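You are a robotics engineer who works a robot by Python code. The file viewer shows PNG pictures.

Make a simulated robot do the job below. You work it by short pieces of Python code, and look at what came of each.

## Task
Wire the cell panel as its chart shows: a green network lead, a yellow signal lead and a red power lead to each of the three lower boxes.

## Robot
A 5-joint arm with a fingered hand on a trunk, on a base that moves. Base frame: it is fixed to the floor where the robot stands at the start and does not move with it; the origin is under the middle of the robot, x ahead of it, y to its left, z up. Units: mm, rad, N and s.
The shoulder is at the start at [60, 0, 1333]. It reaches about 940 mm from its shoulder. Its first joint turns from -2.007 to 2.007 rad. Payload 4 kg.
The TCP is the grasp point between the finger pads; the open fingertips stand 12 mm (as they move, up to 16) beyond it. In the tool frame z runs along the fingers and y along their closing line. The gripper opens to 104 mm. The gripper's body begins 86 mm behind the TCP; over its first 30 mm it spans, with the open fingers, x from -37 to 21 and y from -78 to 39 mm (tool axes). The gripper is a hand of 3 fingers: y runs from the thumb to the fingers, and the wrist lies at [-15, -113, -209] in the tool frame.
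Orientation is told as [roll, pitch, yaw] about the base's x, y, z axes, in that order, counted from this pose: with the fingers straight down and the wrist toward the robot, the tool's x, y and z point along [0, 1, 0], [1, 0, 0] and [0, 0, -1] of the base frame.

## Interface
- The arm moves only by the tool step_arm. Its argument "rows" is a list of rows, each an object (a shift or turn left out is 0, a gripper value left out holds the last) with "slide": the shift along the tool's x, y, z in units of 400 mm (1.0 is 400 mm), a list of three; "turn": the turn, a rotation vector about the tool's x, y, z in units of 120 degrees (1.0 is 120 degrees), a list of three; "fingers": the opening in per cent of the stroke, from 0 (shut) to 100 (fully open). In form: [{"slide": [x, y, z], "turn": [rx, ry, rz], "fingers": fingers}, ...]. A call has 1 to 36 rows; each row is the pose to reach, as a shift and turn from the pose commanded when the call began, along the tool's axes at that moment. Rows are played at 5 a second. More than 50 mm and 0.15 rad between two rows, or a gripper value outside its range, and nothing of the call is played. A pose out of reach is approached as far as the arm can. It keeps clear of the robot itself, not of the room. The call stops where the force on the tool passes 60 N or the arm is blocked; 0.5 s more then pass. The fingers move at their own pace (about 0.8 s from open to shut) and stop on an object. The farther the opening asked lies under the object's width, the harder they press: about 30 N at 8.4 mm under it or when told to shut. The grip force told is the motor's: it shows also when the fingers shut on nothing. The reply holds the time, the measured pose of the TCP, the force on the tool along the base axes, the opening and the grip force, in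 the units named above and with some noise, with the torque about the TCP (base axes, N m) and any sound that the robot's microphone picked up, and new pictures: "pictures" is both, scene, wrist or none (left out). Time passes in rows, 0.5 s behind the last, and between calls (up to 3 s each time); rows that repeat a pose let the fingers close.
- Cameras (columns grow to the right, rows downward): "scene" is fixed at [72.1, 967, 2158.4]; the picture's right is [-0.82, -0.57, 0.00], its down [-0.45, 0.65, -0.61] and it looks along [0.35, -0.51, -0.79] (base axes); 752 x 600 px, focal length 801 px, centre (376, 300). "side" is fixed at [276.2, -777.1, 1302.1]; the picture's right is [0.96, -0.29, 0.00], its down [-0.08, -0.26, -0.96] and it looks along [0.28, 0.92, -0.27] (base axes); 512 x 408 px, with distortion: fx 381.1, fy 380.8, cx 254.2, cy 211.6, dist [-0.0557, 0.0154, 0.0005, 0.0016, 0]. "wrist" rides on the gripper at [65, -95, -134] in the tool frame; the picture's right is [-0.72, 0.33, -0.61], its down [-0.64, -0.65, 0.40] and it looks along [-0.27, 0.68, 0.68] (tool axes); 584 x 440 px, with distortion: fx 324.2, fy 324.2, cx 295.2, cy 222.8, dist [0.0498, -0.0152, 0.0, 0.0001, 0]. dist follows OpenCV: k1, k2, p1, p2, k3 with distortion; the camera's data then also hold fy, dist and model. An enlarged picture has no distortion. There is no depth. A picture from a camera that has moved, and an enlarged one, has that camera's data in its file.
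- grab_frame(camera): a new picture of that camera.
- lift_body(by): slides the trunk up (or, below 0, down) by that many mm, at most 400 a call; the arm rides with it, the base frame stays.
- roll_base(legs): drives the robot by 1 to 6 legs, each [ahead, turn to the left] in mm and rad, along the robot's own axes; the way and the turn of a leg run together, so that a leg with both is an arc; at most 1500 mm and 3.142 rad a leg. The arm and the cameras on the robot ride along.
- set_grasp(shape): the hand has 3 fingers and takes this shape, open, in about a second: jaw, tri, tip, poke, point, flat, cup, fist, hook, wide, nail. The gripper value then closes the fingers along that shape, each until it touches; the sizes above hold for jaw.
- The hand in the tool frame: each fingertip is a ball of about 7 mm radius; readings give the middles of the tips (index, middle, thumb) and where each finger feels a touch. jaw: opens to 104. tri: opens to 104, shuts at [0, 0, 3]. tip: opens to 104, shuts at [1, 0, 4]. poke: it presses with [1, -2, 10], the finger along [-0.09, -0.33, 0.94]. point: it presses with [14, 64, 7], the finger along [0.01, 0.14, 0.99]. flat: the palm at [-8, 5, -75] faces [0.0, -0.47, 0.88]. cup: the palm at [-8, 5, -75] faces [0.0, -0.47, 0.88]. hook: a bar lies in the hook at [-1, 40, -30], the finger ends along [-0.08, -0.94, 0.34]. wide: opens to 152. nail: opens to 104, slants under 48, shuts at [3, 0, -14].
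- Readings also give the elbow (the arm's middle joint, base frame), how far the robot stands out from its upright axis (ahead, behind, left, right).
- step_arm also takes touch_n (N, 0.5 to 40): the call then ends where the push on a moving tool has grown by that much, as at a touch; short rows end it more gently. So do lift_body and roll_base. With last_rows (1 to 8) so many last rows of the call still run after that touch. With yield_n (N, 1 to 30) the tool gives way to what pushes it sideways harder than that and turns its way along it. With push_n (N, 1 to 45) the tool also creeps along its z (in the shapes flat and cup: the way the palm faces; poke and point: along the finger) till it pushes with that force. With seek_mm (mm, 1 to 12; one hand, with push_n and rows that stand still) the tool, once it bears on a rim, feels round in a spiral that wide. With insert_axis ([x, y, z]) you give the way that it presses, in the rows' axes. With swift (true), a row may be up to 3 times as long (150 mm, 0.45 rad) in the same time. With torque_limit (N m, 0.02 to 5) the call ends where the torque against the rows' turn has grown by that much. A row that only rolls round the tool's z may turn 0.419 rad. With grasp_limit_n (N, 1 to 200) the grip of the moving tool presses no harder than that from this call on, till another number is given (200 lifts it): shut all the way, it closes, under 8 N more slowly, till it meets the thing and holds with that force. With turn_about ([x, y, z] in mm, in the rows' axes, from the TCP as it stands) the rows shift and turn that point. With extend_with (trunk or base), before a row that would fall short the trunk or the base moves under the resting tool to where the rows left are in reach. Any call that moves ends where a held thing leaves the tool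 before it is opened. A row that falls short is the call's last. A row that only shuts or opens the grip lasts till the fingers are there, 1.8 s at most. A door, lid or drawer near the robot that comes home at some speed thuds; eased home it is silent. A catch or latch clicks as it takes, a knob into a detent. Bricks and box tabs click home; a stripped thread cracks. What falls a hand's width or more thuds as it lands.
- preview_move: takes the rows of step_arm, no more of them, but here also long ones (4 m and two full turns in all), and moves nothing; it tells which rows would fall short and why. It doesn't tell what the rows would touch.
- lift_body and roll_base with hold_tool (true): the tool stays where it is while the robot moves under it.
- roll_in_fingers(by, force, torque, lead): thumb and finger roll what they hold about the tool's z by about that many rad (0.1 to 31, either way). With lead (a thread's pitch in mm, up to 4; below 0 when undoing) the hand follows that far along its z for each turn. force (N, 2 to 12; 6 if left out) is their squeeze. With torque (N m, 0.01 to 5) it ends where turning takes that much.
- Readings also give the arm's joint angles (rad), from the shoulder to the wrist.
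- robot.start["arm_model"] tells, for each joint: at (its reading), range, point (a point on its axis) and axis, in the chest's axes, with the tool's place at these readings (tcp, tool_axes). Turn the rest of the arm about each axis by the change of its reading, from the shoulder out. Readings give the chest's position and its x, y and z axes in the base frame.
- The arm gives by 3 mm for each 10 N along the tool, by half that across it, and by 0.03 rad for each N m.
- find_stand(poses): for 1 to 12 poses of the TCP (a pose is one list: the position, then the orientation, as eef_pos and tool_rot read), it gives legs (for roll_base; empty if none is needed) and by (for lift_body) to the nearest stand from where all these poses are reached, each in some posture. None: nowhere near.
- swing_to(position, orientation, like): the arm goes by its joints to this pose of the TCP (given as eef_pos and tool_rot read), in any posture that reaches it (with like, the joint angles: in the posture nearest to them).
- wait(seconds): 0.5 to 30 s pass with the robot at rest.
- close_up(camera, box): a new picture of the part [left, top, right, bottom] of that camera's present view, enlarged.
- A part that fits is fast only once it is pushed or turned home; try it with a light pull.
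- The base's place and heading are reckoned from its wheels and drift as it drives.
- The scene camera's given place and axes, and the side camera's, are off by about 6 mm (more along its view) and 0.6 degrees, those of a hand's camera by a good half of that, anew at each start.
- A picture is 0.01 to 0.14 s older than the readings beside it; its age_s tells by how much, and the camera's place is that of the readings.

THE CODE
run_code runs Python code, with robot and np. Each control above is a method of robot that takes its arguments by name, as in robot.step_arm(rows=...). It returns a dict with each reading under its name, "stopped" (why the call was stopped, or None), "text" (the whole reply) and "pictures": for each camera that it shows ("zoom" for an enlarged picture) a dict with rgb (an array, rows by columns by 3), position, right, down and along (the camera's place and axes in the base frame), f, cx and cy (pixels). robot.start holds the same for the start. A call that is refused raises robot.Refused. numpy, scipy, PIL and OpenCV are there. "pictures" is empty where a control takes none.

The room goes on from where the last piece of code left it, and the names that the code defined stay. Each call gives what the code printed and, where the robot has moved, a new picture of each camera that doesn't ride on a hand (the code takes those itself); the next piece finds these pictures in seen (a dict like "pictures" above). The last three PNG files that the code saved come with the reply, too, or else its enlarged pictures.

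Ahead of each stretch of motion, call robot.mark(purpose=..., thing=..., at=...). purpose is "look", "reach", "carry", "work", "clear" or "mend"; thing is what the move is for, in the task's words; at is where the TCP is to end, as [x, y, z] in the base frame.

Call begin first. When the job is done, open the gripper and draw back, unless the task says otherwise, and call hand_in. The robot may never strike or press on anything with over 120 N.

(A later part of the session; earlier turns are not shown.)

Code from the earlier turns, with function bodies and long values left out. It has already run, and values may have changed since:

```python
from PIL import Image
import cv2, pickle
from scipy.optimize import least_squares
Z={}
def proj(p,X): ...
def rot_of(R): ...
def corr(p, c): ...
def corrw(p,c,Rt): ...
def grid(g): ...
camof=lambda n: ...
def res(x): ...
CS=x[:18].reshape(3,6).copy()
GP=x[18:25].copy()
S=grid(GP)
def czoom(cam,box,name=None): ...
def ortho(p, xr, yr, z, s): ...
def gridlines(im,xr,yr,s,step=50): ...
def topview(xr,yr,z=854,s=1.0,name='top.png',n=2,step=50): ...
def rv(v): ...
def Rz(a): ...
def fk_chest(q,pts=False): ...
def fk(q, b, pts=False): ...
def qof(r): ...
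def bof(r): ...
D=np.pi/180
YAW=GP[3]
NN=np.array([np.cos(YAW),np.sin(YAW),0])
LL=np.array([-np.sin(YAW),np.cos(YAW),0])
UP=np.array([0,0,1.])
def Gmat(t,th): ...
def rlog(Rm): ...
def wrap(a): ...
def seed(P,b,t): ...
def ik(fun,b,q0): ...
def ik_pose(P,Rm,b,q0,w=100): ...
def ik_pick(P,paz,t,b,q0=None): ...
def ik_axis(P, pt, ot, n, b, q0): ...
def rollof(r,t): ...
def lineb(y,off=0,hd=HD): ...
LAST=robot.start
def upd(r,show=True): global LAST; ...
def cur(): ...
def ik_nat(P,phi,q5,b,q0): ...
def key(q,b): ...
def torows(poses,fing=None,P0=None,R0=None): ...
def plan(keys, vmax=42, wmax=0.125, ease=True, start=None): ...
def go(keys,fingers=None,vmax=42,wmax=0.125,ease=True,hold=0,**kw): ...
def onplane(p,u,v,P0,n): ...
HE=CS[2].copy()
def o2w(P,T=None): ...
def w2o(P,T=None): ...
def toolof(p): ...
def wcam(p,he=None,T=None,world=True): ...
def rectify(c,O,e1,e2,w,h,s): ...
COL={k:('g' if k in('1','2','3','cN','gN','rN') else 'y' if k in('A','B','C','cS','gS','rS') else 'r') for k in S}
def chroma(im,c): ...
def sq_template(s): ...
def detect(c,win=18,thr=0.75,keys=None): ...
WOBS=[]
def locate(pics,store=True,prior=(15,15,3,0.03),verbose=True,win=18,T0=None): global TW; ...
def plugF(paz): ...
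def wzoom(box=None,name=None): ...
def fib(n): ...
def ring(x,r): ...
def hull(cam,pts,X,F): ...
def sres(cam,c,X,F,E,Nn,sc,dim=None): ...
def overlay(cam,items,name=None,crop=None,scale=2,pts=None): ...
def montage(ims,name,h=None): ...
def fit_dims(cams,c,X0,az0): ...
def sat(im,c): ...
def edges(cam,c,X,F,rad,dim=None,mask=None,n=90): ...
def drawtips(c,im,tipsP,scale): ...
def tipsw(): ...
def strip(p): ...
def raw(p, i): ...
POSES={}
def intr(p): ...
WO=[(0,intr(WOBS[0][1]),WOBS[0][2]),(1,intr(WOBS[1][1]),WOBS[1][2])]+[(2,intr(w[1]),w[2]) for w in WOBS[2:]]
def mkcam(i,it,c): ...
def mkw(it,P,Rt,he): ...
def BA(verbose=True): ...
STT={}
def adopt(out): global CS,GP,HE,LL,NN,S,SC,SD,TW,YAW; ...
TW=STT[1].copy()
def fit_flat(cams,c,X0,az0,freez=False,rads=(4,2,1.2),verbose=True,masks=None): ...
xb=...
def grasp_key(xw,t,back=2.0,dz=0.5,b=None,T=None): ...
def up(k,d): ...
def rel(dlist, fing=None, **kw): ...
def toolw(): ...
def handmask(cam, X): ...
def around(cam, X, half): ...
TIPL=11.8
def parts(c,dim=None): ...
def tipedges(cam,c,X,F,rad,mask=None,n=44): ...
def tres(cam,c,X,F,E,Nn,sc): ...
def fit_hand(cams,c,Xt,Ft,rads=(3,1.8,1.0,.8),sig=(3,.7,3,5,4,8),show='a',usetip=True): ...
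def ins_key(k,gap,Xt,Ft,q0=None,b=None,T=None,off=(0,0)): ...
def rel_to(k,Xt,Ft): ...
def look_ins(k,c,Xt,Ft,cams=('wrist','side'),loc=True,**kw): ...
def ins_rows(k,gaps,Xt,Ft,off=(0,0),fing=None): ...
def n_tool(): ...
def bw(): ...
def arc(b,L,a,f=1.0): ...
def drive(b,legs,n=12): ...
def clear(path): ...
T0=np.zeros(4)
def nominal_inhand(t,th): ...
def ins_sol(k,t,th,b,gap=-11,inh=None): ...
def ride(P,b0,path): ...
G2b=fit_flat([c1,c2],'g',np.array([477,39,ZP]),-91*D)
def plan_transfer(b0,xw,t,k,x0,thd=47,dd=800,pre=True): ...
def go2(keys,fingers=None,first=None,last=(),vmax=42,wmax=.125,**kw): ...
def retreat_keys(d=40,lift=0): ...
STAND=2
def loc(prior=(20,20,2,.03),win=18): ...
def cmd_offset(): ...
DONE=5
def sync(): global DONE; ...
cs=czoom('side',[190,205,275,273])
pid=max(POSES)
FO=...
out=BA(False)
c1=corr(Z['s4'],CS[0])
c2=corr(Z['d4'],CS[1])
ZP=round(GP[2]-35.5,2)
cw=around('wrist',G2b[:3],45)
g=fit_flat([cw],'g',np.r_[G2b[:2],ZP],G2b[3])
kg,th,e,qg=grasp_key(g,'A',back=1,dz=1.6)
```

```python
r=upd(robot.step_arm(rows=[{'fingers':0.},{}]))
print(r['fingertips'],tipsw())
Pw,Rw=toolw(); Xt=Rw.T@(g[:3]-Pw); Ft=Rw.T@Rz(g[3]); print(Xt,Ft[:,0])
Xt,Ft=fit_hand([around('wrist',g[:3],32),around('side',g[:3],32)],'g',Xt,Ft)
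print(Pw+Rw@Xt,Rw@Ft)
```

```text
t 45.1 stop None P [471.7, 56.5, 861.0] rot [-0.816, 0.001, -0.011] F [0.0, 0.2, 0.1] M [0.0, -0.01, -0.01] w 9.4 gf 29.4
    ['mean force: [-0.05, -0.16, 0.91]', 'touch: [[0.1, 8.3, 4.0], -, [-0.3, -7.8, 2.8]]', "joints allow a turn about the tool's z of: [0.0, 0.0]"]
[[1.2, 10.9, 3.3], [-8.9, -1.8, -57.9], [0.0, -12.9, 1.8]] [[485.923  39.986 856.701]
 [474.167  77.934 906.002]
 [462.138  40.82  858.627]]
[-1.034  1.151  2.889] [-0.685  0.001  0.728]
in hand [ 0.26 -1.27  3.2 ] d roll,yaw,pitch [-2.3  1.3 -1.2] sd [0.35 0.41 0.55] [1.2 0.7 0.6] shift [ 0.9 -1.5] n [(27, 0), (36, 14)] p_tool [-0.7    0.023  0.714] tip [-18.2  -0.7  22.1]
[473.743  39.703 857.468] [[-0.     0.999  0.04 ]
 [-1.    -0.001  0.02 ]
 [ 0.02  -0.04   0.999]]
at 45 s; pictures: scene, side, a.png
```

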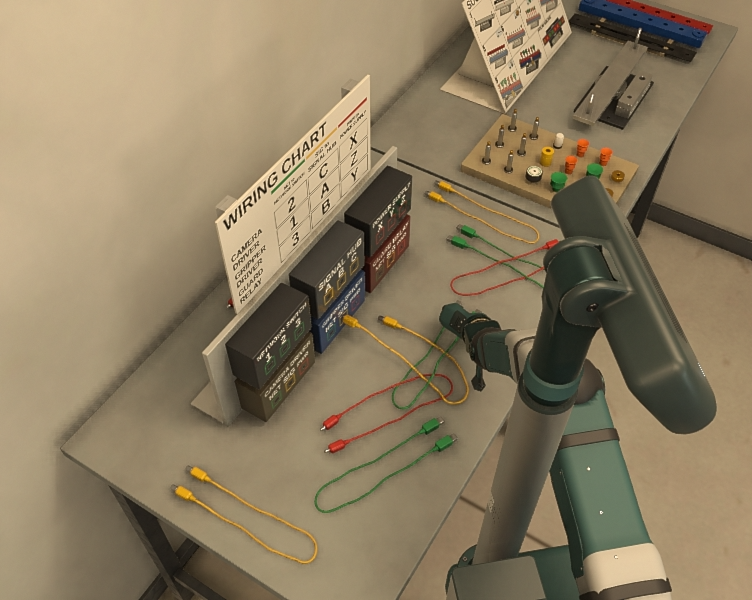

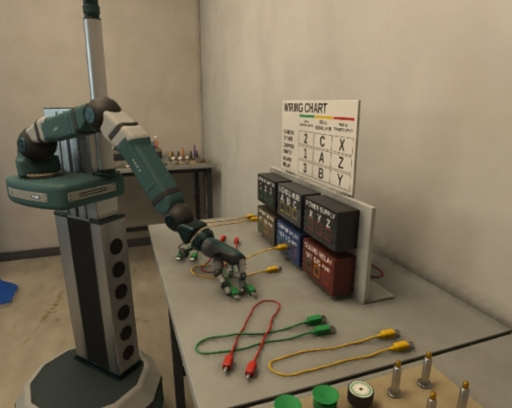

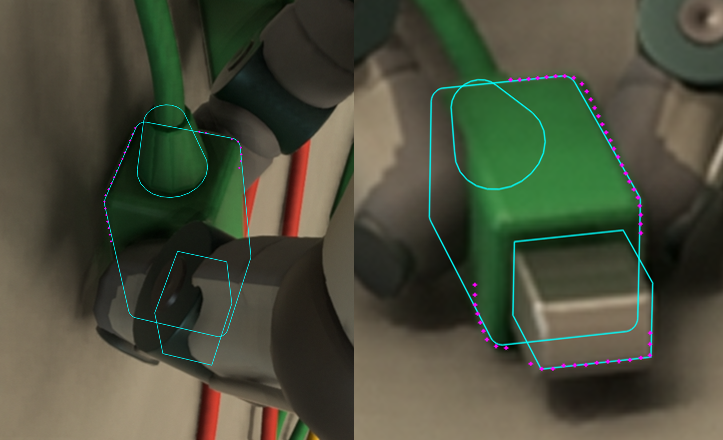

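```python
def plan_carry(k,t,inh,x0,dP,goalgap=115):
    b1=bw(); Pw=toolw()[0]+dP
    def ev(x):
        p2=drive(b1,[x]); ki,qi,e2,ro=ins_sol(k,t,None,p2[-1],inh=inh); return p2,qi,ro,ride(Pw,b1,p2),e2
    def f(x):
        p2,qi,ro,hp,e=ev(x)
        return np.r_[ro/D*2,max(0,40-clear(p2))/3,max(0,.8-qi[2])*30,max(0,abs(qi[0])-1.8)*50,(hp[-1]-(S[k]-goalgap*NN))[:2]/50,max(0,hp[:,0].max()-585)/10,e]
    x=least_squares(f,x0,x_scale=[100,.2],diff_step=1e-3,max_nfev=40).x; p2,qi,ro,hp,e=ev(x)
    print('leg',x,'roll',round(ro/D,2),'qi',qi,'b2',p2[-1],'clear',clear(p2).round(),'xmin',p2[:,0].min().round(),'hand',hp[::3,:2].round(0).tolist())
    return x
k0=key(*cur()[2:]); k0[:3]=cur()[0]
dP=np.array([10,22,100.])
xl=plan_carry('gN','A',(Xt,Ft),[1079,1.7],dP)
robot.mark(purpose='carry',thing='green network lead to the gripper driver NET socket',at=[float(v) for v in w2o(S['gN']-40*NN)])
r=go2([up(k0,[0,2,25]),up(k0,dP)],vmax=30)
xl=plan_carry('gN','A',(Xt,Ft),xl,np.zeros(3))
```

```text
leg [1081.087    1.694] roll -0.02 qi [-1.525  1.3    0.934 -0.097 -1.007] b2 [  53.302 -318.267   -0.672 1183.3  ] clear 40.0 xmin -187.0 hand [[485.0, 64.0], [530.0, 88.0], [561.0, 129.0], [573.0, 180.0], [563.0, 230.0]]
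t 46.8 stop None P [483.2, 79.2, 962.6] rot [-0.815, -0.004, 0.021] F [0.8, 1.0, -0.3] M [0.04, 0.01, 0.01] w 9.4 gf 30.0
    ['touch: [[0.8, 7.7, 3.6], -, [-0.3, -7.6, 2.7]]', "joints allow a turn about the tool's z of: [0.0, 0.0]"]
leg [1081.124    1.694] roll -0.01 qi [-1.525  1.3    0.934 -0.097 -1.007] b2 [  53.285 -318.307   -0.672 1183.3  ] clear 40.0 xmin -187.0 hand [[487.0, 64.0], [532.0, 90.0], [562.0, 131.0], [573.0, 181.0], [562.0, 232.0]]
at 47 s; pictures: scene, side
```

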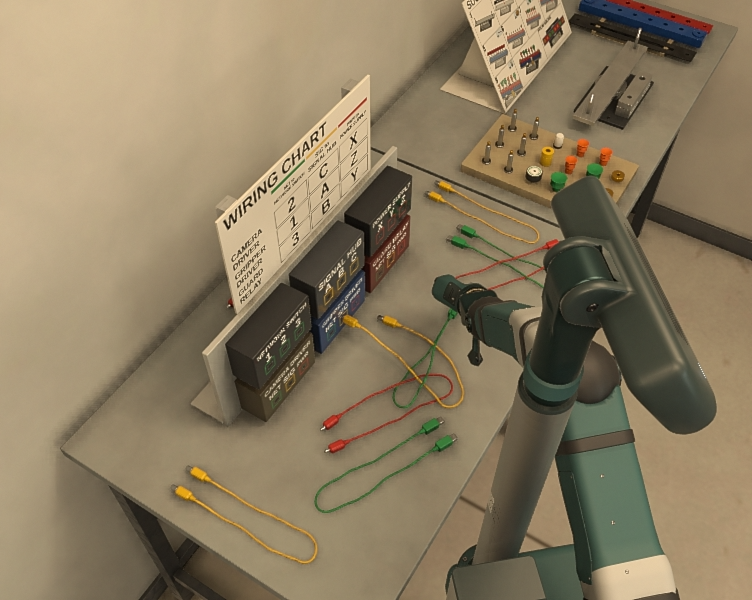

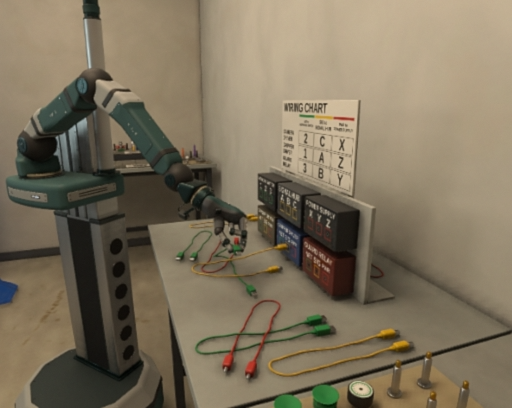

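```python
def rollb(legs,**kw):
    global STAND
    b0=bw(); pred=drive(b0,legs)[-1]
    r=upd(robot.roll_base(legs=[[float(a),float(b)] for a,b in legs],**kw)); STAND+=1
    print('planned',pred,'got',bw(),'err',bw()-pred); return r
r=rollb([[xl[0]*.99,xl[1]*1.01]])
z=wzoom(None,'a'); print(toolw()[0])
```

```text
t 52.2 stop None P [555.7, 221.1, 963.3] rot [-0.814, -0.003, 1.668] F [-0.3, 0.3, -0.3] M [0.02, 0.02, -0.05] w 9.4 gf 29.7
    ['touch: [[0.5, 7.9, 2.9], -, [0.0, -8.2, 3.5]]', 'cut short: leg 1']
planned [  60.646 -305.916   -0.655 1183.3  ] got [  26.745 -320.631   -0.716 1182.6  ] err [-33.901 -14.715  -0.062  -0.7  ]
[561.143 205.349 962.147]
at 52 s; pictures: scene, side, a.png
```

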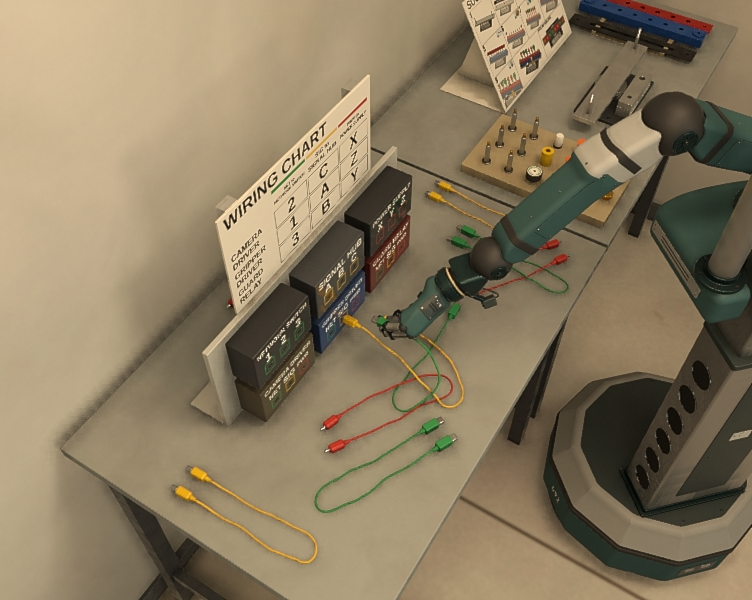

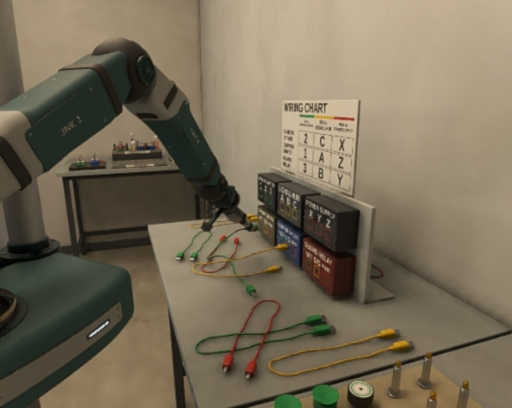

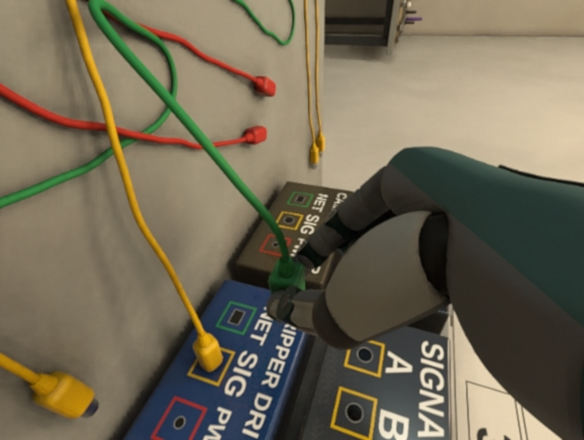

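```python
def coarse(z,pairs):
    # rough odom->world from hand-picked sockets in a wrist picture
    global TW
    cw=wcam(z)['position']; co=w2o(cw); Tp=TW.copy()
    def mk(x):
        yaw=Tp[3]+x[2]; return np.r_[cw+[x[0],x[1],0]-Rz(yaw)@co,yaw]
    s=least_squares(lambda x:np.r_[(proj(wcam(z,T=mk(x)),np.array([S[k] for k in pairs]))-np.array(list(pairs.values()))).ravel(),x/[100,100,.1]],np.zeros(3),x_scale=[1,1,.003])
    TW=mk(s.x); print('coarse',s.x,abs(s.fun).max())
coarse(z,{'gN':(237,317),'gP':(186,416),'A':(366,355),'B':(355,413),'cN':(301,199),'cS':(289,220)})
loc(prior=(10,10,2,.02),win=10); print(bw())
Pw,Rw=toolw(); X=Pw+Rw@Xt
Xt,Ft=fit_hand([around('wrist',X,32),around('side',X,32),around('scene',X,32)],'g',Xt,Ft)
ki,qi,e,ro=ins_key('gN',-11,Xt,Ft); print(ki,qi,e,ro/D)
```

```text
coarse [ 2.774  6.841 -0.012] 4.24527045885543
locate: shift [2.521 2.588 1.577 0.001] sockets [['cN', 'cS'], ['cN', 'cS'], ['cN', 'cS', 'gN', 'gP'], ['A', 'B', 'cN', 'cS']] rms 0.93 T [ 6.883  5.346  0.424 -0.024]
[  27.524 -306.828   -0.727 1182.6  ]
in hand [ 0.04 -0.27  4.63] d roll,yaw,pitch [-1.8 -0.6  2. ] sd [0.21 0.37 0.47] [1.  0.3 0.4] shift [ 0.3  0.2 -0.5 -0. ] n [(31, 0), (26, 22), (20, 21)] p_tool [-0.675  0.01   0.738] tip [-17.8   0.   24.1]
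[642.315 257.554 896.848   2.153  -1.083] [-1.552  1.346  0.829 -0.022 -1.083] 3.410605131648481e-13 -5.080862641837748
at 52 s; pictures: a.png
```

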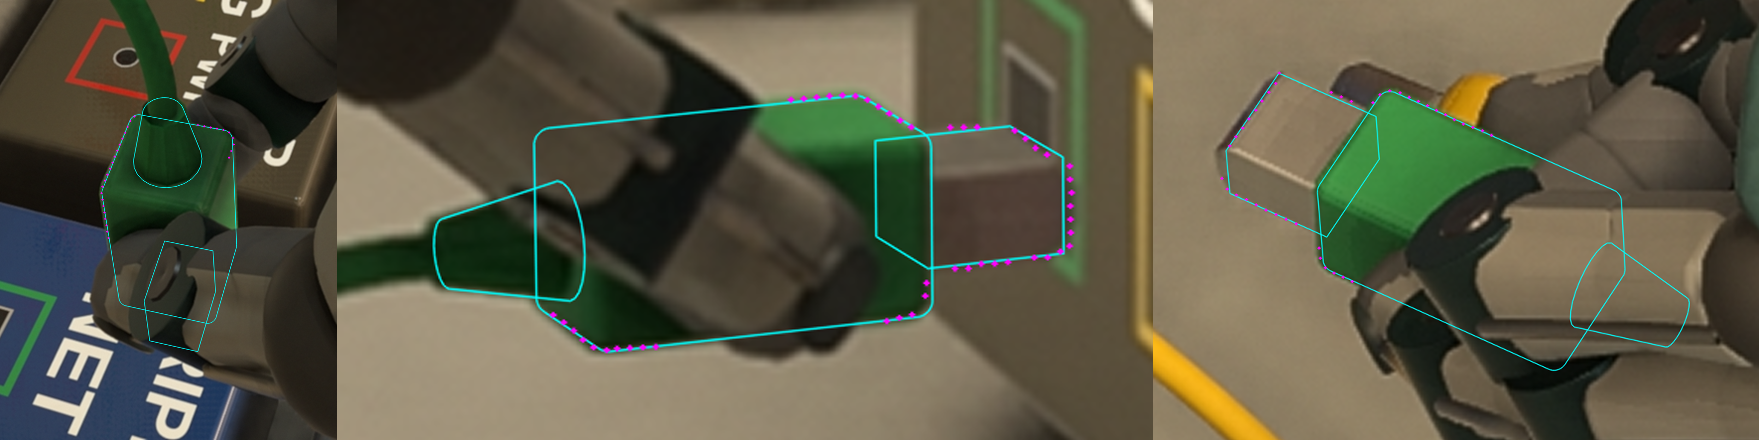

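```python
KEYED=lambda k:COL[k]=='g'
def ins_key(k,gap,Xt,Ft,q0=None,b=None,T=None,off=(0,0),keyed=None):
    T=TW if T is None else T; b=cur()[3] if b is None else b; q0=cur()[2] if q0 is None else q0
    keyed=KEYED(k) if keyed is None else keyed
    n=Rz(-T[3])@NN; Pt=w2o(S[k]-gap*NN+off[0]*LL+off[1]*UP,T); tip=Xt+Ft[:,0]*(14.6+TIPL)
    q,e=ik(lambda p,r:np.r_[p+r@tip-Pt,20*(r@Ft[:,0]-n),(r@Ft[:,1])[2]*(16 if keyed else 0)],b,q0); F=Rz(T[3])@fk(q,b)[1]@Ft
    return key(q,b),q,e,np.arctan2(F[2,1],F[:,1]@LL)
def ins_sol(k,t,th,b,gap=-11,inh=None):
    Xt,Ft=inh or nominal_inhand(t,th); s0=seed(S[k],b,t); s0[4]={'A':-1,'B':1}[t]
    return ins_key(k,gap,Xt,Ft,q0=s0,b=b,T=T0,keyed=False)
ki,qi,e,ro=ins_key('gN',10,Xt,Ft); print(ki,qi,e,ro/D,Rz(TW[3]-YAW)@fk(qi,cur()[3])[1]@Ft)
k2=ins_key('gN',35,Xt,Ft,off=(0,8))[0]
r=go2([k2,ki],vmax=30)
def look_ins(k,c,Xt,Ft,cams=('wrist','side','scene'),doloc=True,**kw):
    if doloc: loc(prior=(4,4,2,.004),win=8)
    Pw,Rw=toolw(); X=Pw+Rw@(Xt+Ft[:,0]*8)
    Xt,Ft=fit_hand([around(cm,X,36) for cm in cams],c,Xt,Ft,**kw)
    rel_to(k,Xt,Ft); return Xt,Ft
Xt,Ft=look_ins('gN','g',Xt,Ft); wzoom(None,'b');
```

```text
[621.332 256.279 896.666   2.093  -1.024] [-1.568  1.28   1.003 -0.19  -1.024] 0.3049972266910683 -0.5832460417233617 [[ 1.     0.015 -0.007]
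 [-0.015  1.     0.01 ]
 [ 0.007 -0.01   1.   ]]
t 53.8 stop None P [619.8, 257.4, 895.1] rot [-0.835, -0.063, 1.616] F [-0.1, -0.1, -0.6] M [0.0, 0.0, 0.02] w 9.4 gf 29.6
    ['touch: [[1.5, 8.2, 4.2], -, [-1.0, -8.3, 2.5]]', "joints allow a turn about the tool's z of: [0.0, 0.0]"]
locate: shift [ 0.157 -0.644  0.672  0.   ] sockets [[], ['cN', 'cS'], [], []] rms 0.07 T [ 7.056  4.646  1.095 -0.023]
in hand [-0.18 -0.44  4.89] d roll,yaw,pitch [ 0.9 -1.4  0.7] sd [0.23 0.37 0.46] [1.1 0.6 0.3] shift [-0.1 -0.5 -0.6 -0.1] n [(33, 0), (24, 19), (16, 21)] p_tool [-0.667 -0.015  0.745] tip [-17.8  -0.8  24.6]
tip vs gN: depth -11.0 left -0.2 up -1.3 | yaw -2.3 pitch up -0.4 roll 0.5
at 54 s; pictures: scene, side, a.png, b.png
```

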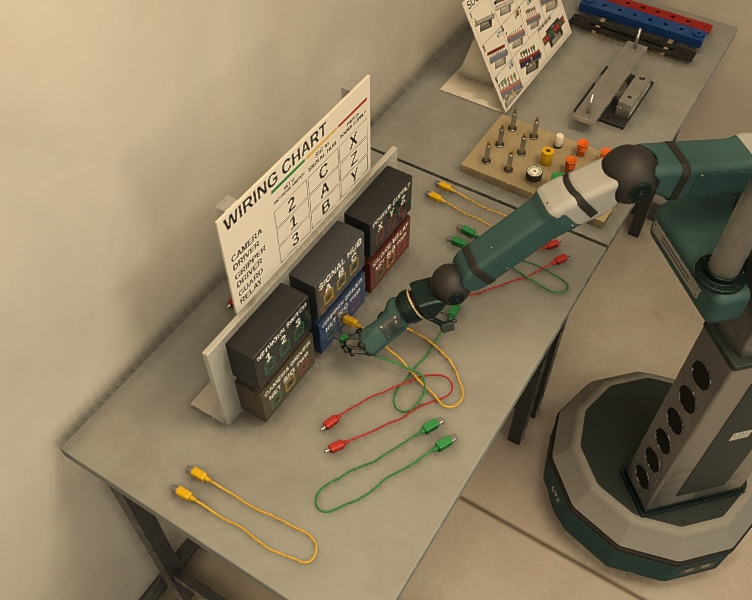

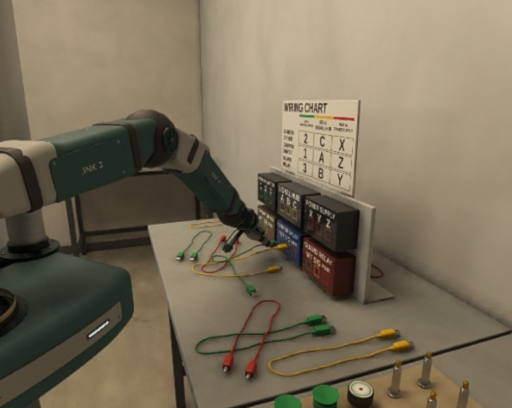

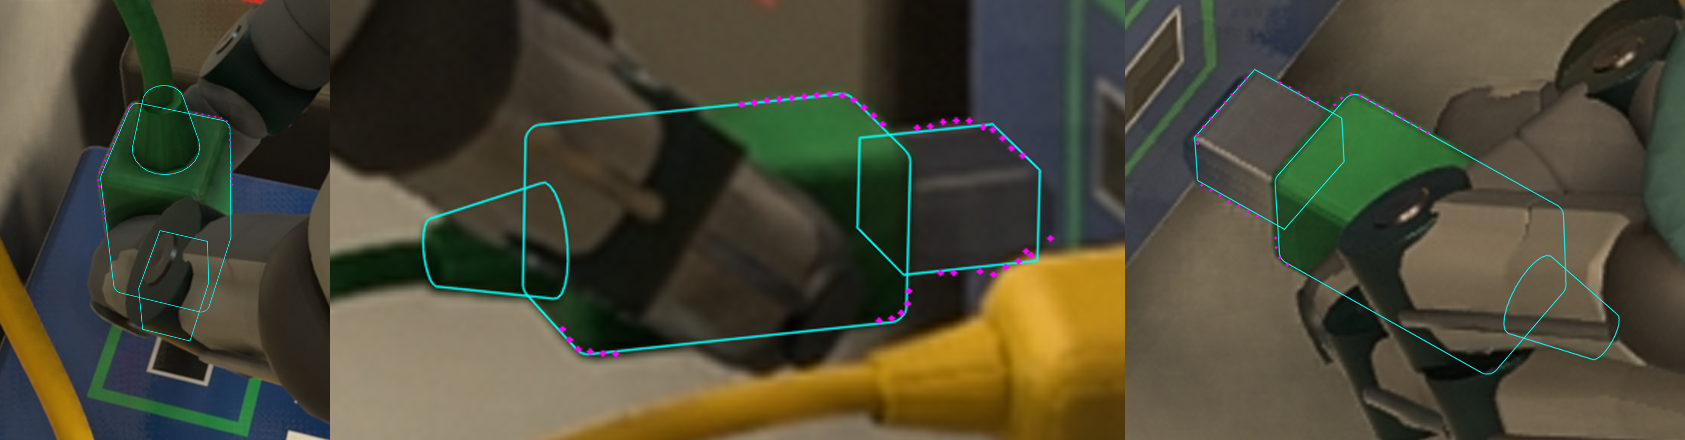

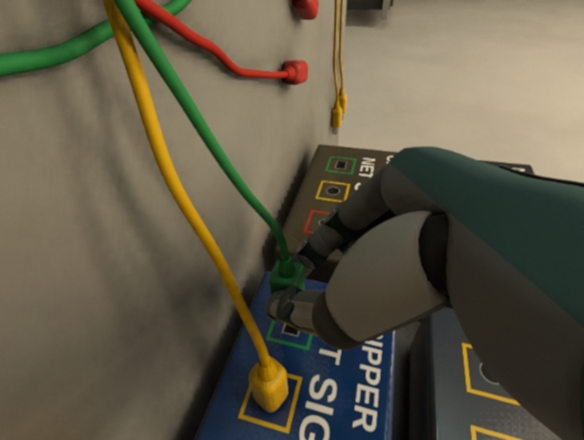

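```python
def enter(k,Xt,Ft,off=(0,0)):
    d=-rel_to(k,Xt,Ft)[0]; gaps=[g for g in(12,8,4.5,2,.5,-1,-2.5,-4,-5.5) if g<d-2]
    r=upd(robot.step_arm(rows=ins_rows(k,gaps,Xt,Ft,off),touch_n=3.5),False)
    print('enter: stop',bool(r['stopped']),'F',r['force'],'gf',r['grasp_force'],r.get('heard')); return rel_to(k,Xt,Ft)
def press(k,Xt,Ft,n=12,f=17):
    r=upd(robot.step_arm(rows=[{}]*n,push_n=f,insert_axis=n_tool()),False)
    snap='snap' in r['text'] or 'click' in r['text']
    print('press: stop',r['stopped'],'F',r['force'],'gf',r['grasp_force'],'w',r['grip_width'],[l for l in r['text'].split('\n') if l.startswith('heard')]); return snap,rel_to(k,Xt,Ft)
def tug(k,Xt,Ft):
    r=upd(robot.step_arm(rows=[{}]*5,push_n=3,insert_axis=[-v for v in n_tool()]),False)
    f=np.array(r['force'])@(Rz(-TW[3])@NN); print('tug: pull',f.round(1),'stop',r['stopped'],[l for l in r['text'].split('\n') if l.startswith(('heard','mean'))]); return f,rel_to(k,Xt,Ft)
robot.mark(purpose='work',thing='push the green plug into the gripper driver NET socket',at=[float(v) for v in ins_key('gN',-11,Xt,Ft)[0][:3]])
v=enter('gN',Xt,Ft)
if v[0]>1.8:
    snap,v=press('gN',Xt,Ft)
Xt2,Ft2=look_ins('gN','g',Xt,Ft,usetip=False)
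```

```text
tip vs gN: depth -11.0 left -0.2 up -1.3 | yaw -2.3 pitch up -0.4 roll 0.5
enter: stop True F [1.9, 0.7, -0.4] gf 29.7 None
tip vs gN: depth 3.2 left -0.2 up 0.6 | yaw -1.5 pitch up 0.8 roll -1.4
press: stop None F [-14.8, -2.2, 0.4] gf 30.3 w 9.4 ['heard: snap']
tip vs gN: depth 13.0 left 1.2 up 2.8 | yaw -2.0 pitch up 0.8 roll -1.7
locate: shift [-0.565 -1.351 -1.402  0.   ] sockets [[], ['cN', 'cS', 'cP'], [], []] rms 0.03 T [ 6.529  3.16  -0.307 -0.023]
in hand [ 1.54 -0.08  4.14] d roll,yaw,pitch [ 2.4 -1.5 -0.4] sd [0.25 0.37 0.49] [1.2 1.5 0.6] shift [ 0.2 -0.2 -0.6 -0. ] n [(32, 0), (19, 0), (13, 0)] p_tool [-0.671 -0.04   0.74 ] tip [-16.2  -1.1  23.7]
tip vs gN: depth 10.6 left -0.3 up 0.7 | yaw -3.4 pitch up 1.1 roll 0.7
at 59 s; pictures: scene, side, a.png
```

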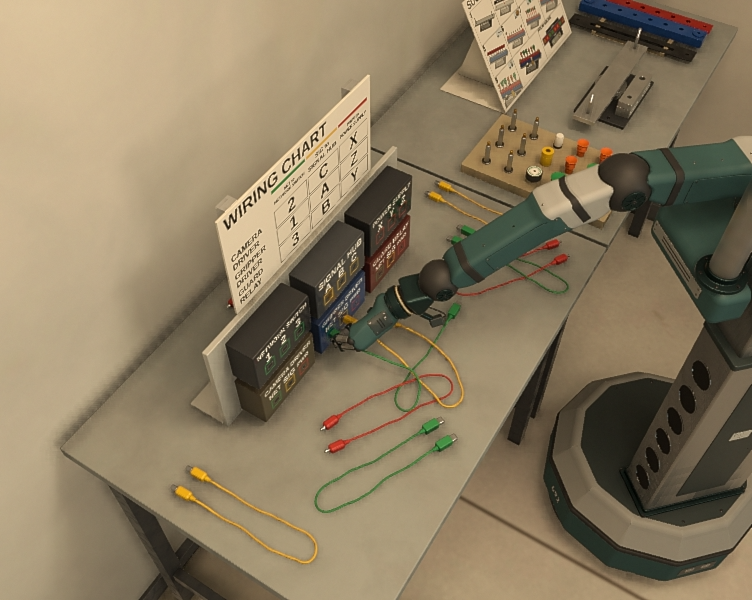

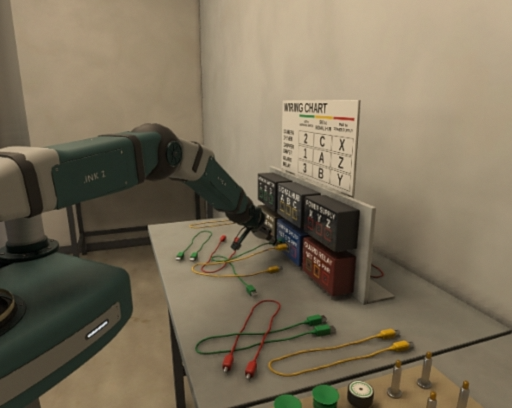

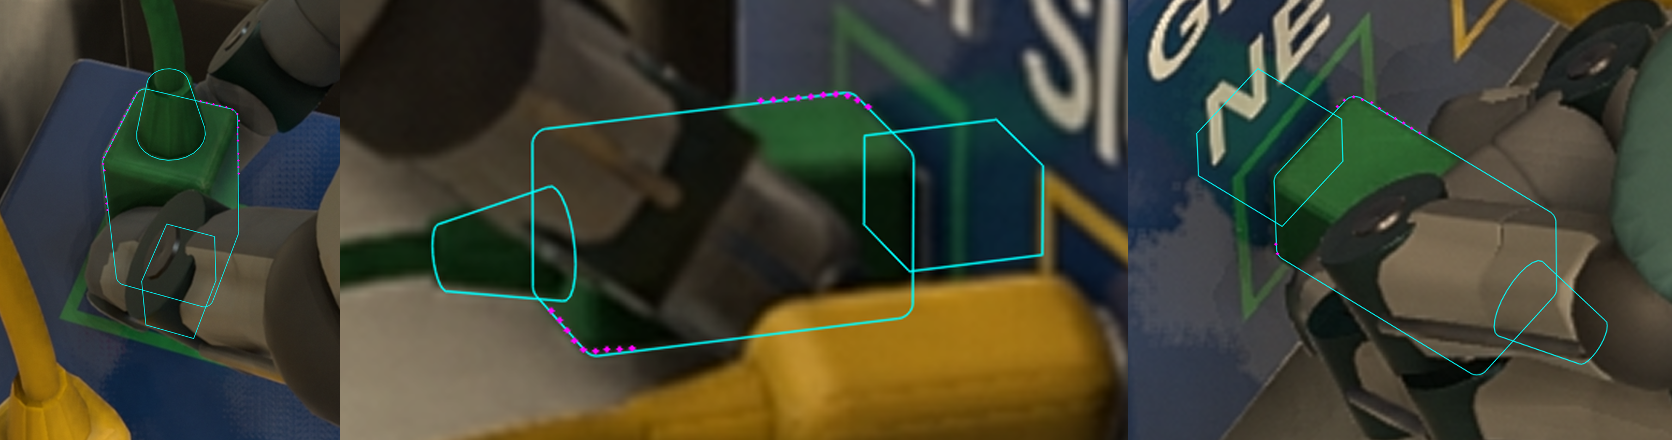

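```python
Xt,Ft=Xt2,Ft2
f,v=tug('gN',Xt,Ft)
cams=[around('side',xb[:3],40)]
Y2b=fit_flat(cams,'y',np.r_[xb[:2],ZP],xb[3]); overlay(cams[0],[('y',Y2b[:3],Rz(Y2b[3]))],'a',scale=1.5)
for dl in(0,-4,-6,-8,-10):
    kg,th,e,qg=grasp_key(Y2b+[0,0,0,dl*D],'A',dz=2); print(dl,th/D,qg,e)
```

```text
tug: pull 5.9 stop None ['mean force: [1.55, -0.37, -0.7]']
tip vs gN: depth 8.6 left -2.0 up 0.3 | yaw -3.2 pitch up 1.4 roll 1.1
y [605.373 138.366 858.619] az 4.8 med 0.13 rms 0.38 [40]
0 62.56141447499599 [-1.515  1.173  1.54  -0.766 -1.268] 4.547473508864641e-13
-4 51.25719718456411 [-1.51   1.123  1.503 -0.531 -1.121] 4.547473508864641e-13
-6 46.98195381824362 [-1.507  1.112  1.478 -0.442 -1.059] 3.979039320256561e-13
-8 43.25081976406609 [-1.504  1.105  1.453 -0.366 -1.002] 3.126388037344441e-13
-10 39.9277665280668 [-1.502  1.102  1.428 -0.3   -0.947] 3.694822225952521e-13
at 60 s; pictures: scene, side, a.png
```

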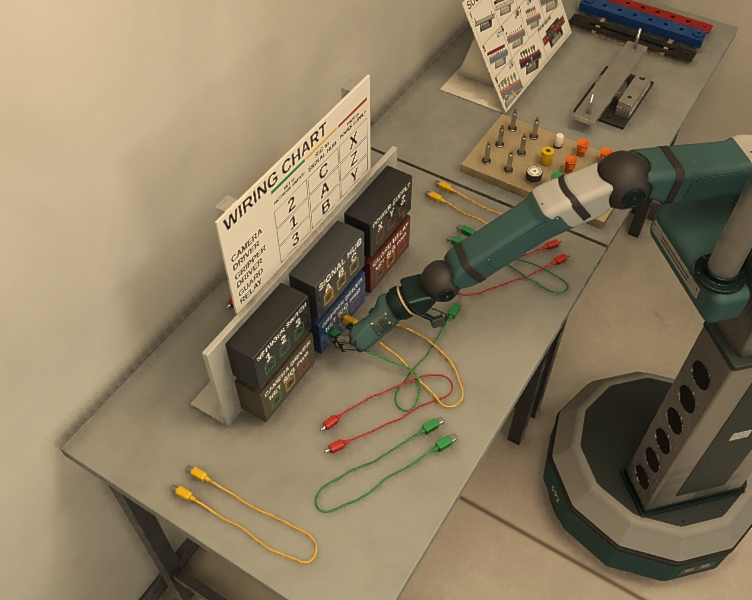

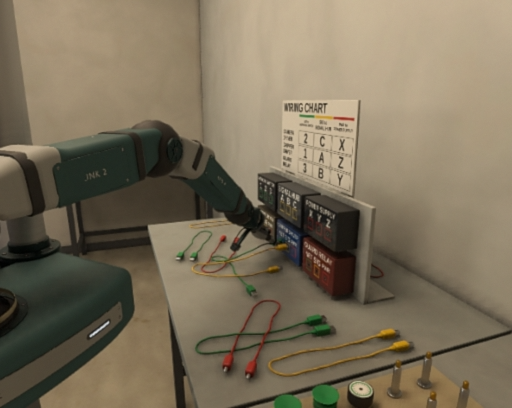

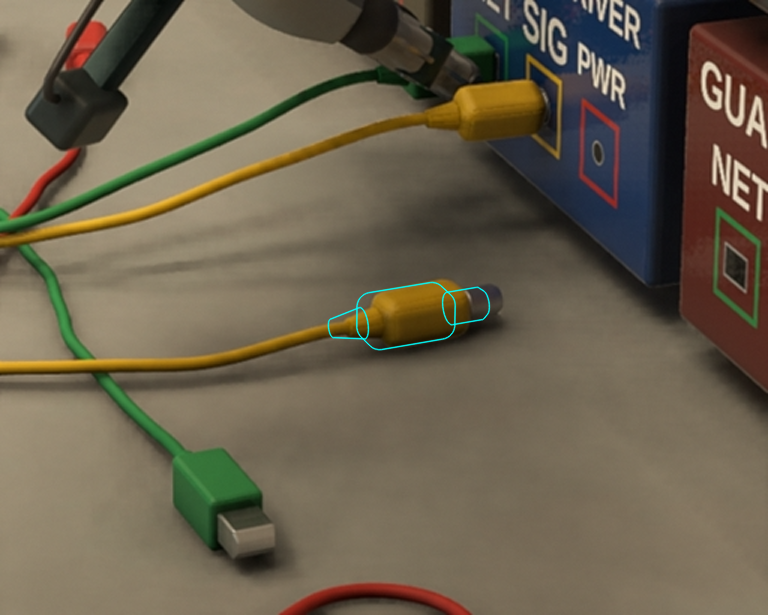

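```python
def coarse_plug(cams,c,x0,dxy=16,daz=15,step=2):
    # search in views rectified onto the plugs' mid-plane
    best=None; s=2.0; half=dxy+45; acc={}
    for a in np.arange(-daz,daz+.1,5)*D+x0[3]:
        tot=0
        for cm in cams:
            O=np.r_[x0[:2],ZP]; im=rectify(cm,O,np.array([1.,0,0]),np.array([0,1.,0]),2*half,2*half,s); m=np.clip((sat(im,c)-.35)*4,0,1).astype(np.float32)
            T=np.zeros((int(90*s)+1,)*2,np.float32)
            for pp in parts(c)[:2]:
                Pp=pp@Rz(a).T+O; d=Pp-cm['position']; G=cm['position']+d*((ZP-cm['position'][2])/d[:,2])[:,None]
                cv2.fillConvexPoly(T,cv2.convexHull(((G[:,:2]-O[:2]+45)*s).astype(np.int32)),1)
            ringm=cv2.dilate(T,np.ones((13,13)))-T; T=T/T.sum()-.6*ringm/ringm.sum()
            tot=tot+cv2.matchTemplate(m,T,cv2.TM_CCORR)
        j,i=np.unravel_index(tot.argmax(),tot.shape)
        if best is None or tot[j,i]>best[0]: best=(tot[j,i]/len(cams),x0[0]+i/s-dxy,x0[1]+j/s-dxy,a)
    return np.array([best[1],best[2],ZP,best[3]]),best[0]
def find(c,x0,cams=('wrist',),dxy=14,daz=15,show='a'):
    cs=[around(cm,np.r_[x0[:2],ZP],dxy+36) for cm in cams]
    x,sc=coarse_plug(cs,c,x0,dxy,daz); x=fit_flat(cs,c,x[:3],x[3],rads=(3,2,1.2)); print('   score',round(float(sc),2),'moved',(x-x0)[:2].round(1))
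    if show: montage([overlay(cm,[(c,x[:3],Rz(x[3]))],crop=int(50*cm['f']/np.linalg.norm(x[:3]-cm['position'])),scale=2) for cm in cs],show,h=420)
    return x
Y2b=find('y',Y2b,('side',),show=None)
kg,th,e,qg=grasp_key(Y2b+[0,0,0,-5*D],'A',dz=2); print(th/D)
kpre=up(kg,[-12,0,55])
robot.mark(purpose='clear',thing='green plug in the gripper driver NET socket',at=[float(v) for v in retreat_keys(50,10)[1][:3]])
r=go2(retreat_keys(55,10)+[up(kpre,[-10,15,25]),kpre],fingers=23,first=23)
loc(prior=(5,5,2,.01)); Y2b=find('y',Y2b,('wrist','side')); wzoom(None,'b');
```

```text
y [610.081 138.691 858.619] az 9.8 med 0.06 rms 0.11 [64]
   score 0.92 moved [4.7 0.3]
63.442547782393596
t 63.8 stop None P [581.5, 147.1, 919.2] rot [-1.109, -0.003, 1.687] F [0.3, 0.7, -0.3] M [-0.02, -0.01, 0.0] w 25.2 gf 0.0
    ["joints allow a turn about the tool's z of: [0.0, 0.0]"]
locate: shift [0.8   1.111 0.288 0.004] sockets [['cS'], ['cN', 'cS'], ['gP'], ['C']] rms 1.2 T [ 7.426  2.313 -0.019 -0.019]
y [610.353 138.73  858.632] az 11.5 med 0.13 rms 0.24 [61, 64]
   score 0.74 moved [0.3 0. ]
at 64 s; pictures: scene, side, a.png, b.png
```

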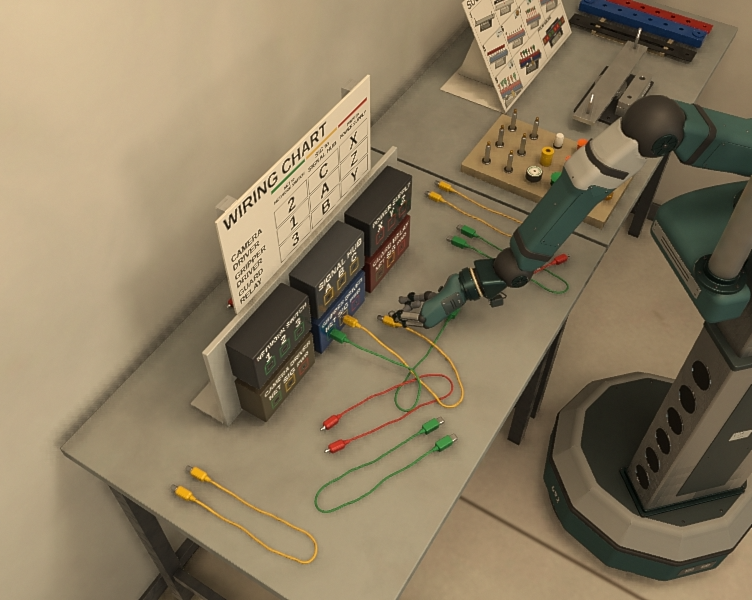

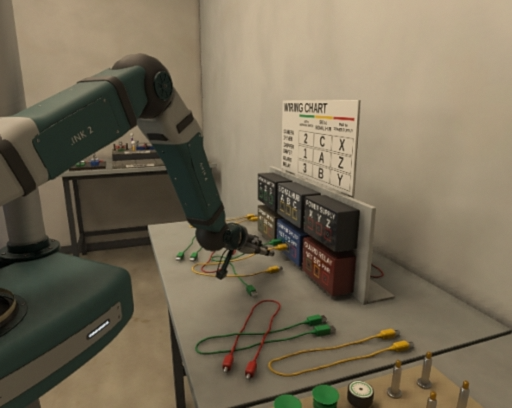

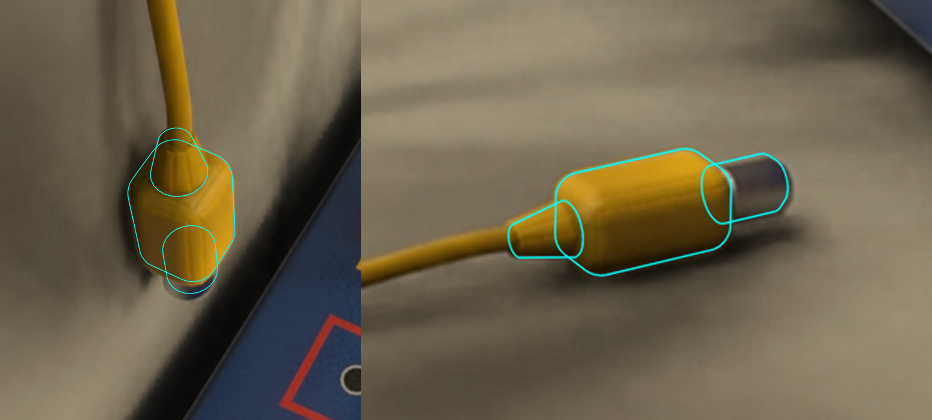

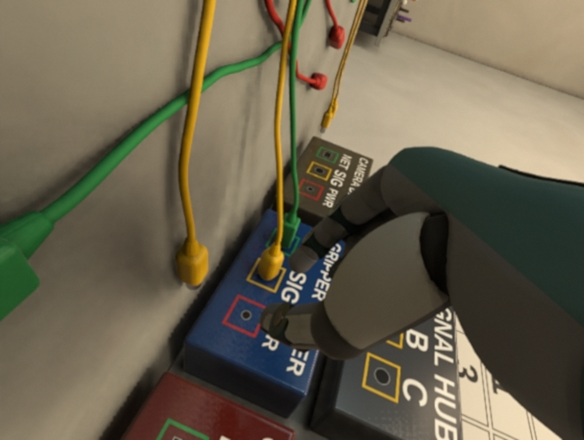

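```python
def pinch(x,t,dl=0,opening=24,side=0,back=None,dz=None,via=None,maxth=54,minth=34):
    back={'A':1,'B':2}[t] if back is None else back; dz={'A':2.2,'B':1.5}[t] if dz is None else dz
    xs=x+np.r_[side*np.array([-np.sin(x[3]),np.cos(x[3])])*(-1 if t=='A' else 1),0,dl*D]
    kg,th,e,qg=grasp_key(xs,t,back=back,dz=dz); print('theta',round(th/D,1)); assert minth<th/D<maxth and e<.1
    P0=cur()[0]; h=P0[2]-kg[2]; kv=up(kg,np.r_[(P0-kg[:3])[:2]*.1,min(24,h*.5)])
    poses,qs=plan(([] if via is None else via)+[kv,kg],28,.11); rows=torows(poses,opening)
    r=upd(robot.step_arm(rows=rows),False); print('down: F',r['force'],'touch',r.get('touch'),'err',(cur()[0]-kg[:3]).round(1),r['stopped'])
    if np.linalg.norm(r['force'])>12 or r['stopped']: return None
    r=upd(robot.step_arm(rows=[{'fingers':0.}]),False); print('shut: F',r['force'],'gf',r['grasp_force'],'w',r['grip_width'],'touch',r.get('touch'),r['fingertips'])
    Pw,Rw=toolw(); return Rw.T@(x[:3]-Pw),Rw.T@Rz(x[3]+dl*D/2)
def inhand(c,inh,cams=('wrist','side','scene'),**kw):
    Pw,Rw=toolw(); X=Pw+Rw@inh[0]
    return fit_hand([around(cm,X,36) for cm in cams],c,*inh,**kw)
robot.mark(purpose='reach',thing='middle yellow signal lead, second plug',at=[float(v) for v in w2o(Y2b[:3])])
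inh=pinch(Y2b,'A',dl=-10.5,opening=25)
Xt,Ft=inhand('y',inh)
```

```text
theta 52.5
down: F [0.2, -0.5, 0.6] touch None err [ 1.4  1.5 -2.3] None
shut: F [0.4, -0.3, -0.5] gf 29.9 w 9.0 touch [[0.8, 6.9, 3.6], None, [-0.4, -8.6, 2.4]] [[1.2, 10.8, 4.4], [-9.2, -2.5, -52.8], [0.2, -13.4, 1.2]]
in hand [ 0.86 -1.21  3.86] d roll,yaw,pitch [-4.4 -1.  -0.4] sd [0.23 0.38 0.45] [1.6 0.7 0.5] shift [ 0.1 -0.5  0.1 -0.4] n [(32, 0), (12, 27), (21, 27)] p_tool [-0.611  0.072  0.788] tip [-15.3   0.7  24.7]
at 67 s; pictures: scene, side, a.png
```

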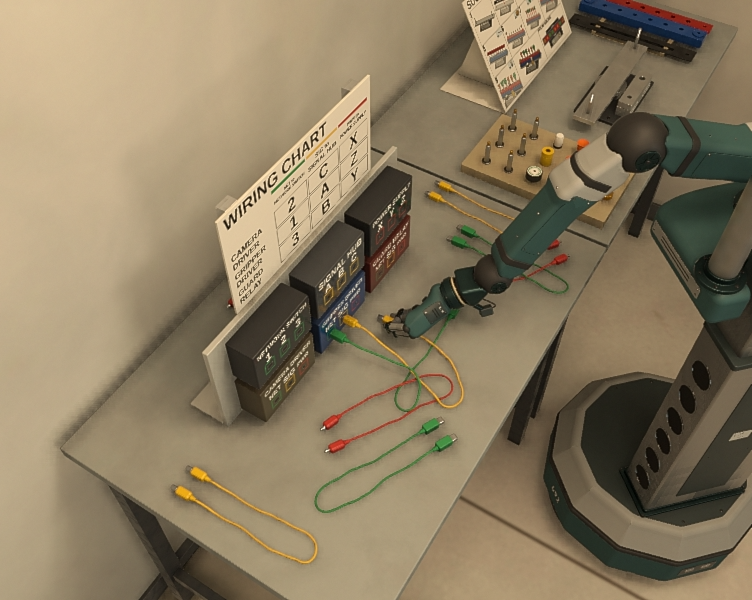

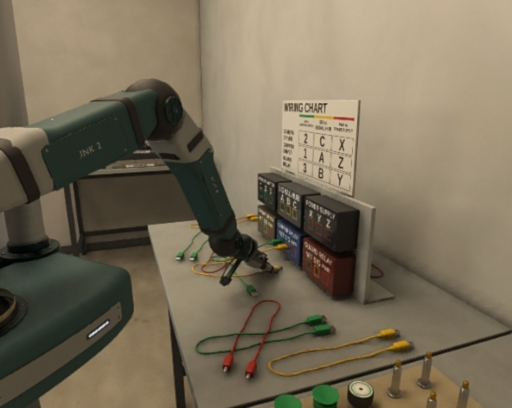

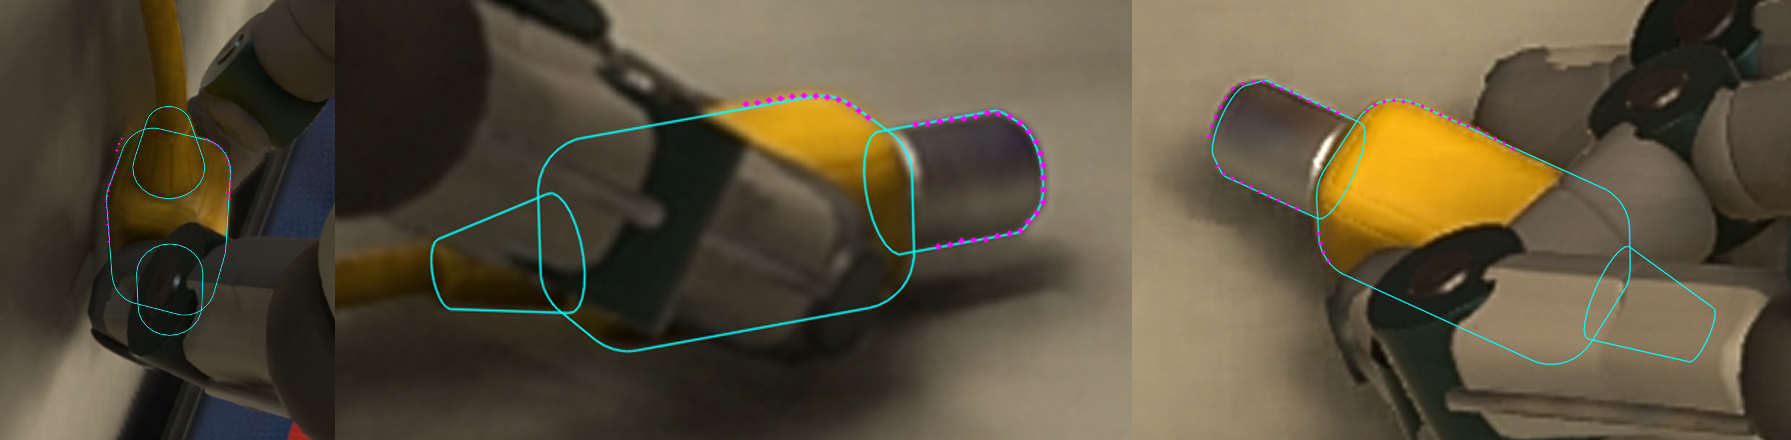

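```python
def curkey():
    P0,R0,q0,b=cur(); k0=key(q0,b); k0[:3]=P0; return k0
def carry(k,Xt,Ft,lift=35,via=(),gap=10,pre=(38,0,4),vmax=36):
    ki,qi,e,ro=ins_key(k,gap,Xt,Ft); qe=ins_key(k,-11,Xt,Ft,q0=qi); print('q',qi,'e',round(e,2),round(qe[2],2),'roll',round(ro/D,1)); assert e<1.2 and qe[2]<1.2
    k2=ins_key(k,pre[0],Xt,Ft,q0=qi,off=pre[1:])[0]
    ks=([up(curkey(),[0,0,lift])] if lift else [])+list(via)+[k2,ki]
    r=go2(ks,vmax=vmax,wmax=.11); return r
NAME={'c':'camera driver','g':'gripper driver','r':'guard relay','N':'NET','S':'SIG','P':'PWR'}
def sname(k): return f"{NAME[k[0]]} {NAME[k[1]]} socket" if len(k)==2 else {'g':'network switch','y':'signal hub','r':'power supply'}[COL[k]]+' socket '+k
LEAD={'g':'green network lead','y':'yellow signal lead','r':'red power lead'}
def mark_carry(k): robot.mark(purpose='carry',thing=f'{LEAD[COL[k]]} to the {sname(k)}',at=[float(v) for v in w2o(S[k]-40*NN)])
def seat(k,Xt,Ft,off=(0,0)):
    robot.mark(purpose='work',thing=f'press the plug of the {LEAD[COL[k]]} home in the {sname(k)} and check it with a light pull',at=[float(v) for v in w2o(S[k]-18*NN)])
    v=enter(k,Xt,Ft,off)
    if v[0]<1.5: print('NOT ENTERED'); return False
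    snap,v=press(k,Xt,Ft)
    if not snap: print('NO SNAP'); return False
    f,v=tug(k,Xt,Ft); return f>1.5
mark_carry('A'); r=carry('A',Xt,Ft)
Xt,Ft=look_ins('A','y',Xt,Ft)
```

```text
q [-1.56   1.052  1.247 -0.433 -0.878] e 0.0 0.0 roll 14.1
t 69.0 stop None P [622.0, 256.4, 1011.7] rot [-0.879, -0.32, 1.561] F [-0.1, -0.6, -0.3] M [0.01, 0.02, -0.02] w 8.9 gf 30.4
    ['touch: [[0.3, 7.3, 4.0], -, [0.2, -8.9, 2.0]]', "joints allow a turn about the tool's z of: [0.0, 0.0]"]
locate: shift [-0.371  0.875  0.213 -0.007] sockets [['1', '2', '3', 'cN', 'cP'], ['1', '2', '3'], ['3', 'B', 'cP'], ['3', 'B']] rms 0.75 T [ 6.028  6.62   0.194 -0.026]
in hand [ 1.07 -1.    4.26] d roll,yaw,pitch [ 1.1 -2.3  0.5] sd [0.24 0.37 0.45] [1.9 0.9 0.5] shift [-0.3 -0.6 -0.3 -0.3] n [(29, 0), (19, 16), (4, 12)] p_tool [-0.607  0.032  0.794] tip [-15.   -0.2  25.2]
tip vs A: depth -10.4 left -0.7 up 0.4 | yaw -2.3 pitch up -1.5 roll 15.4
at 70 s; pictures: scene, side, a.png
```

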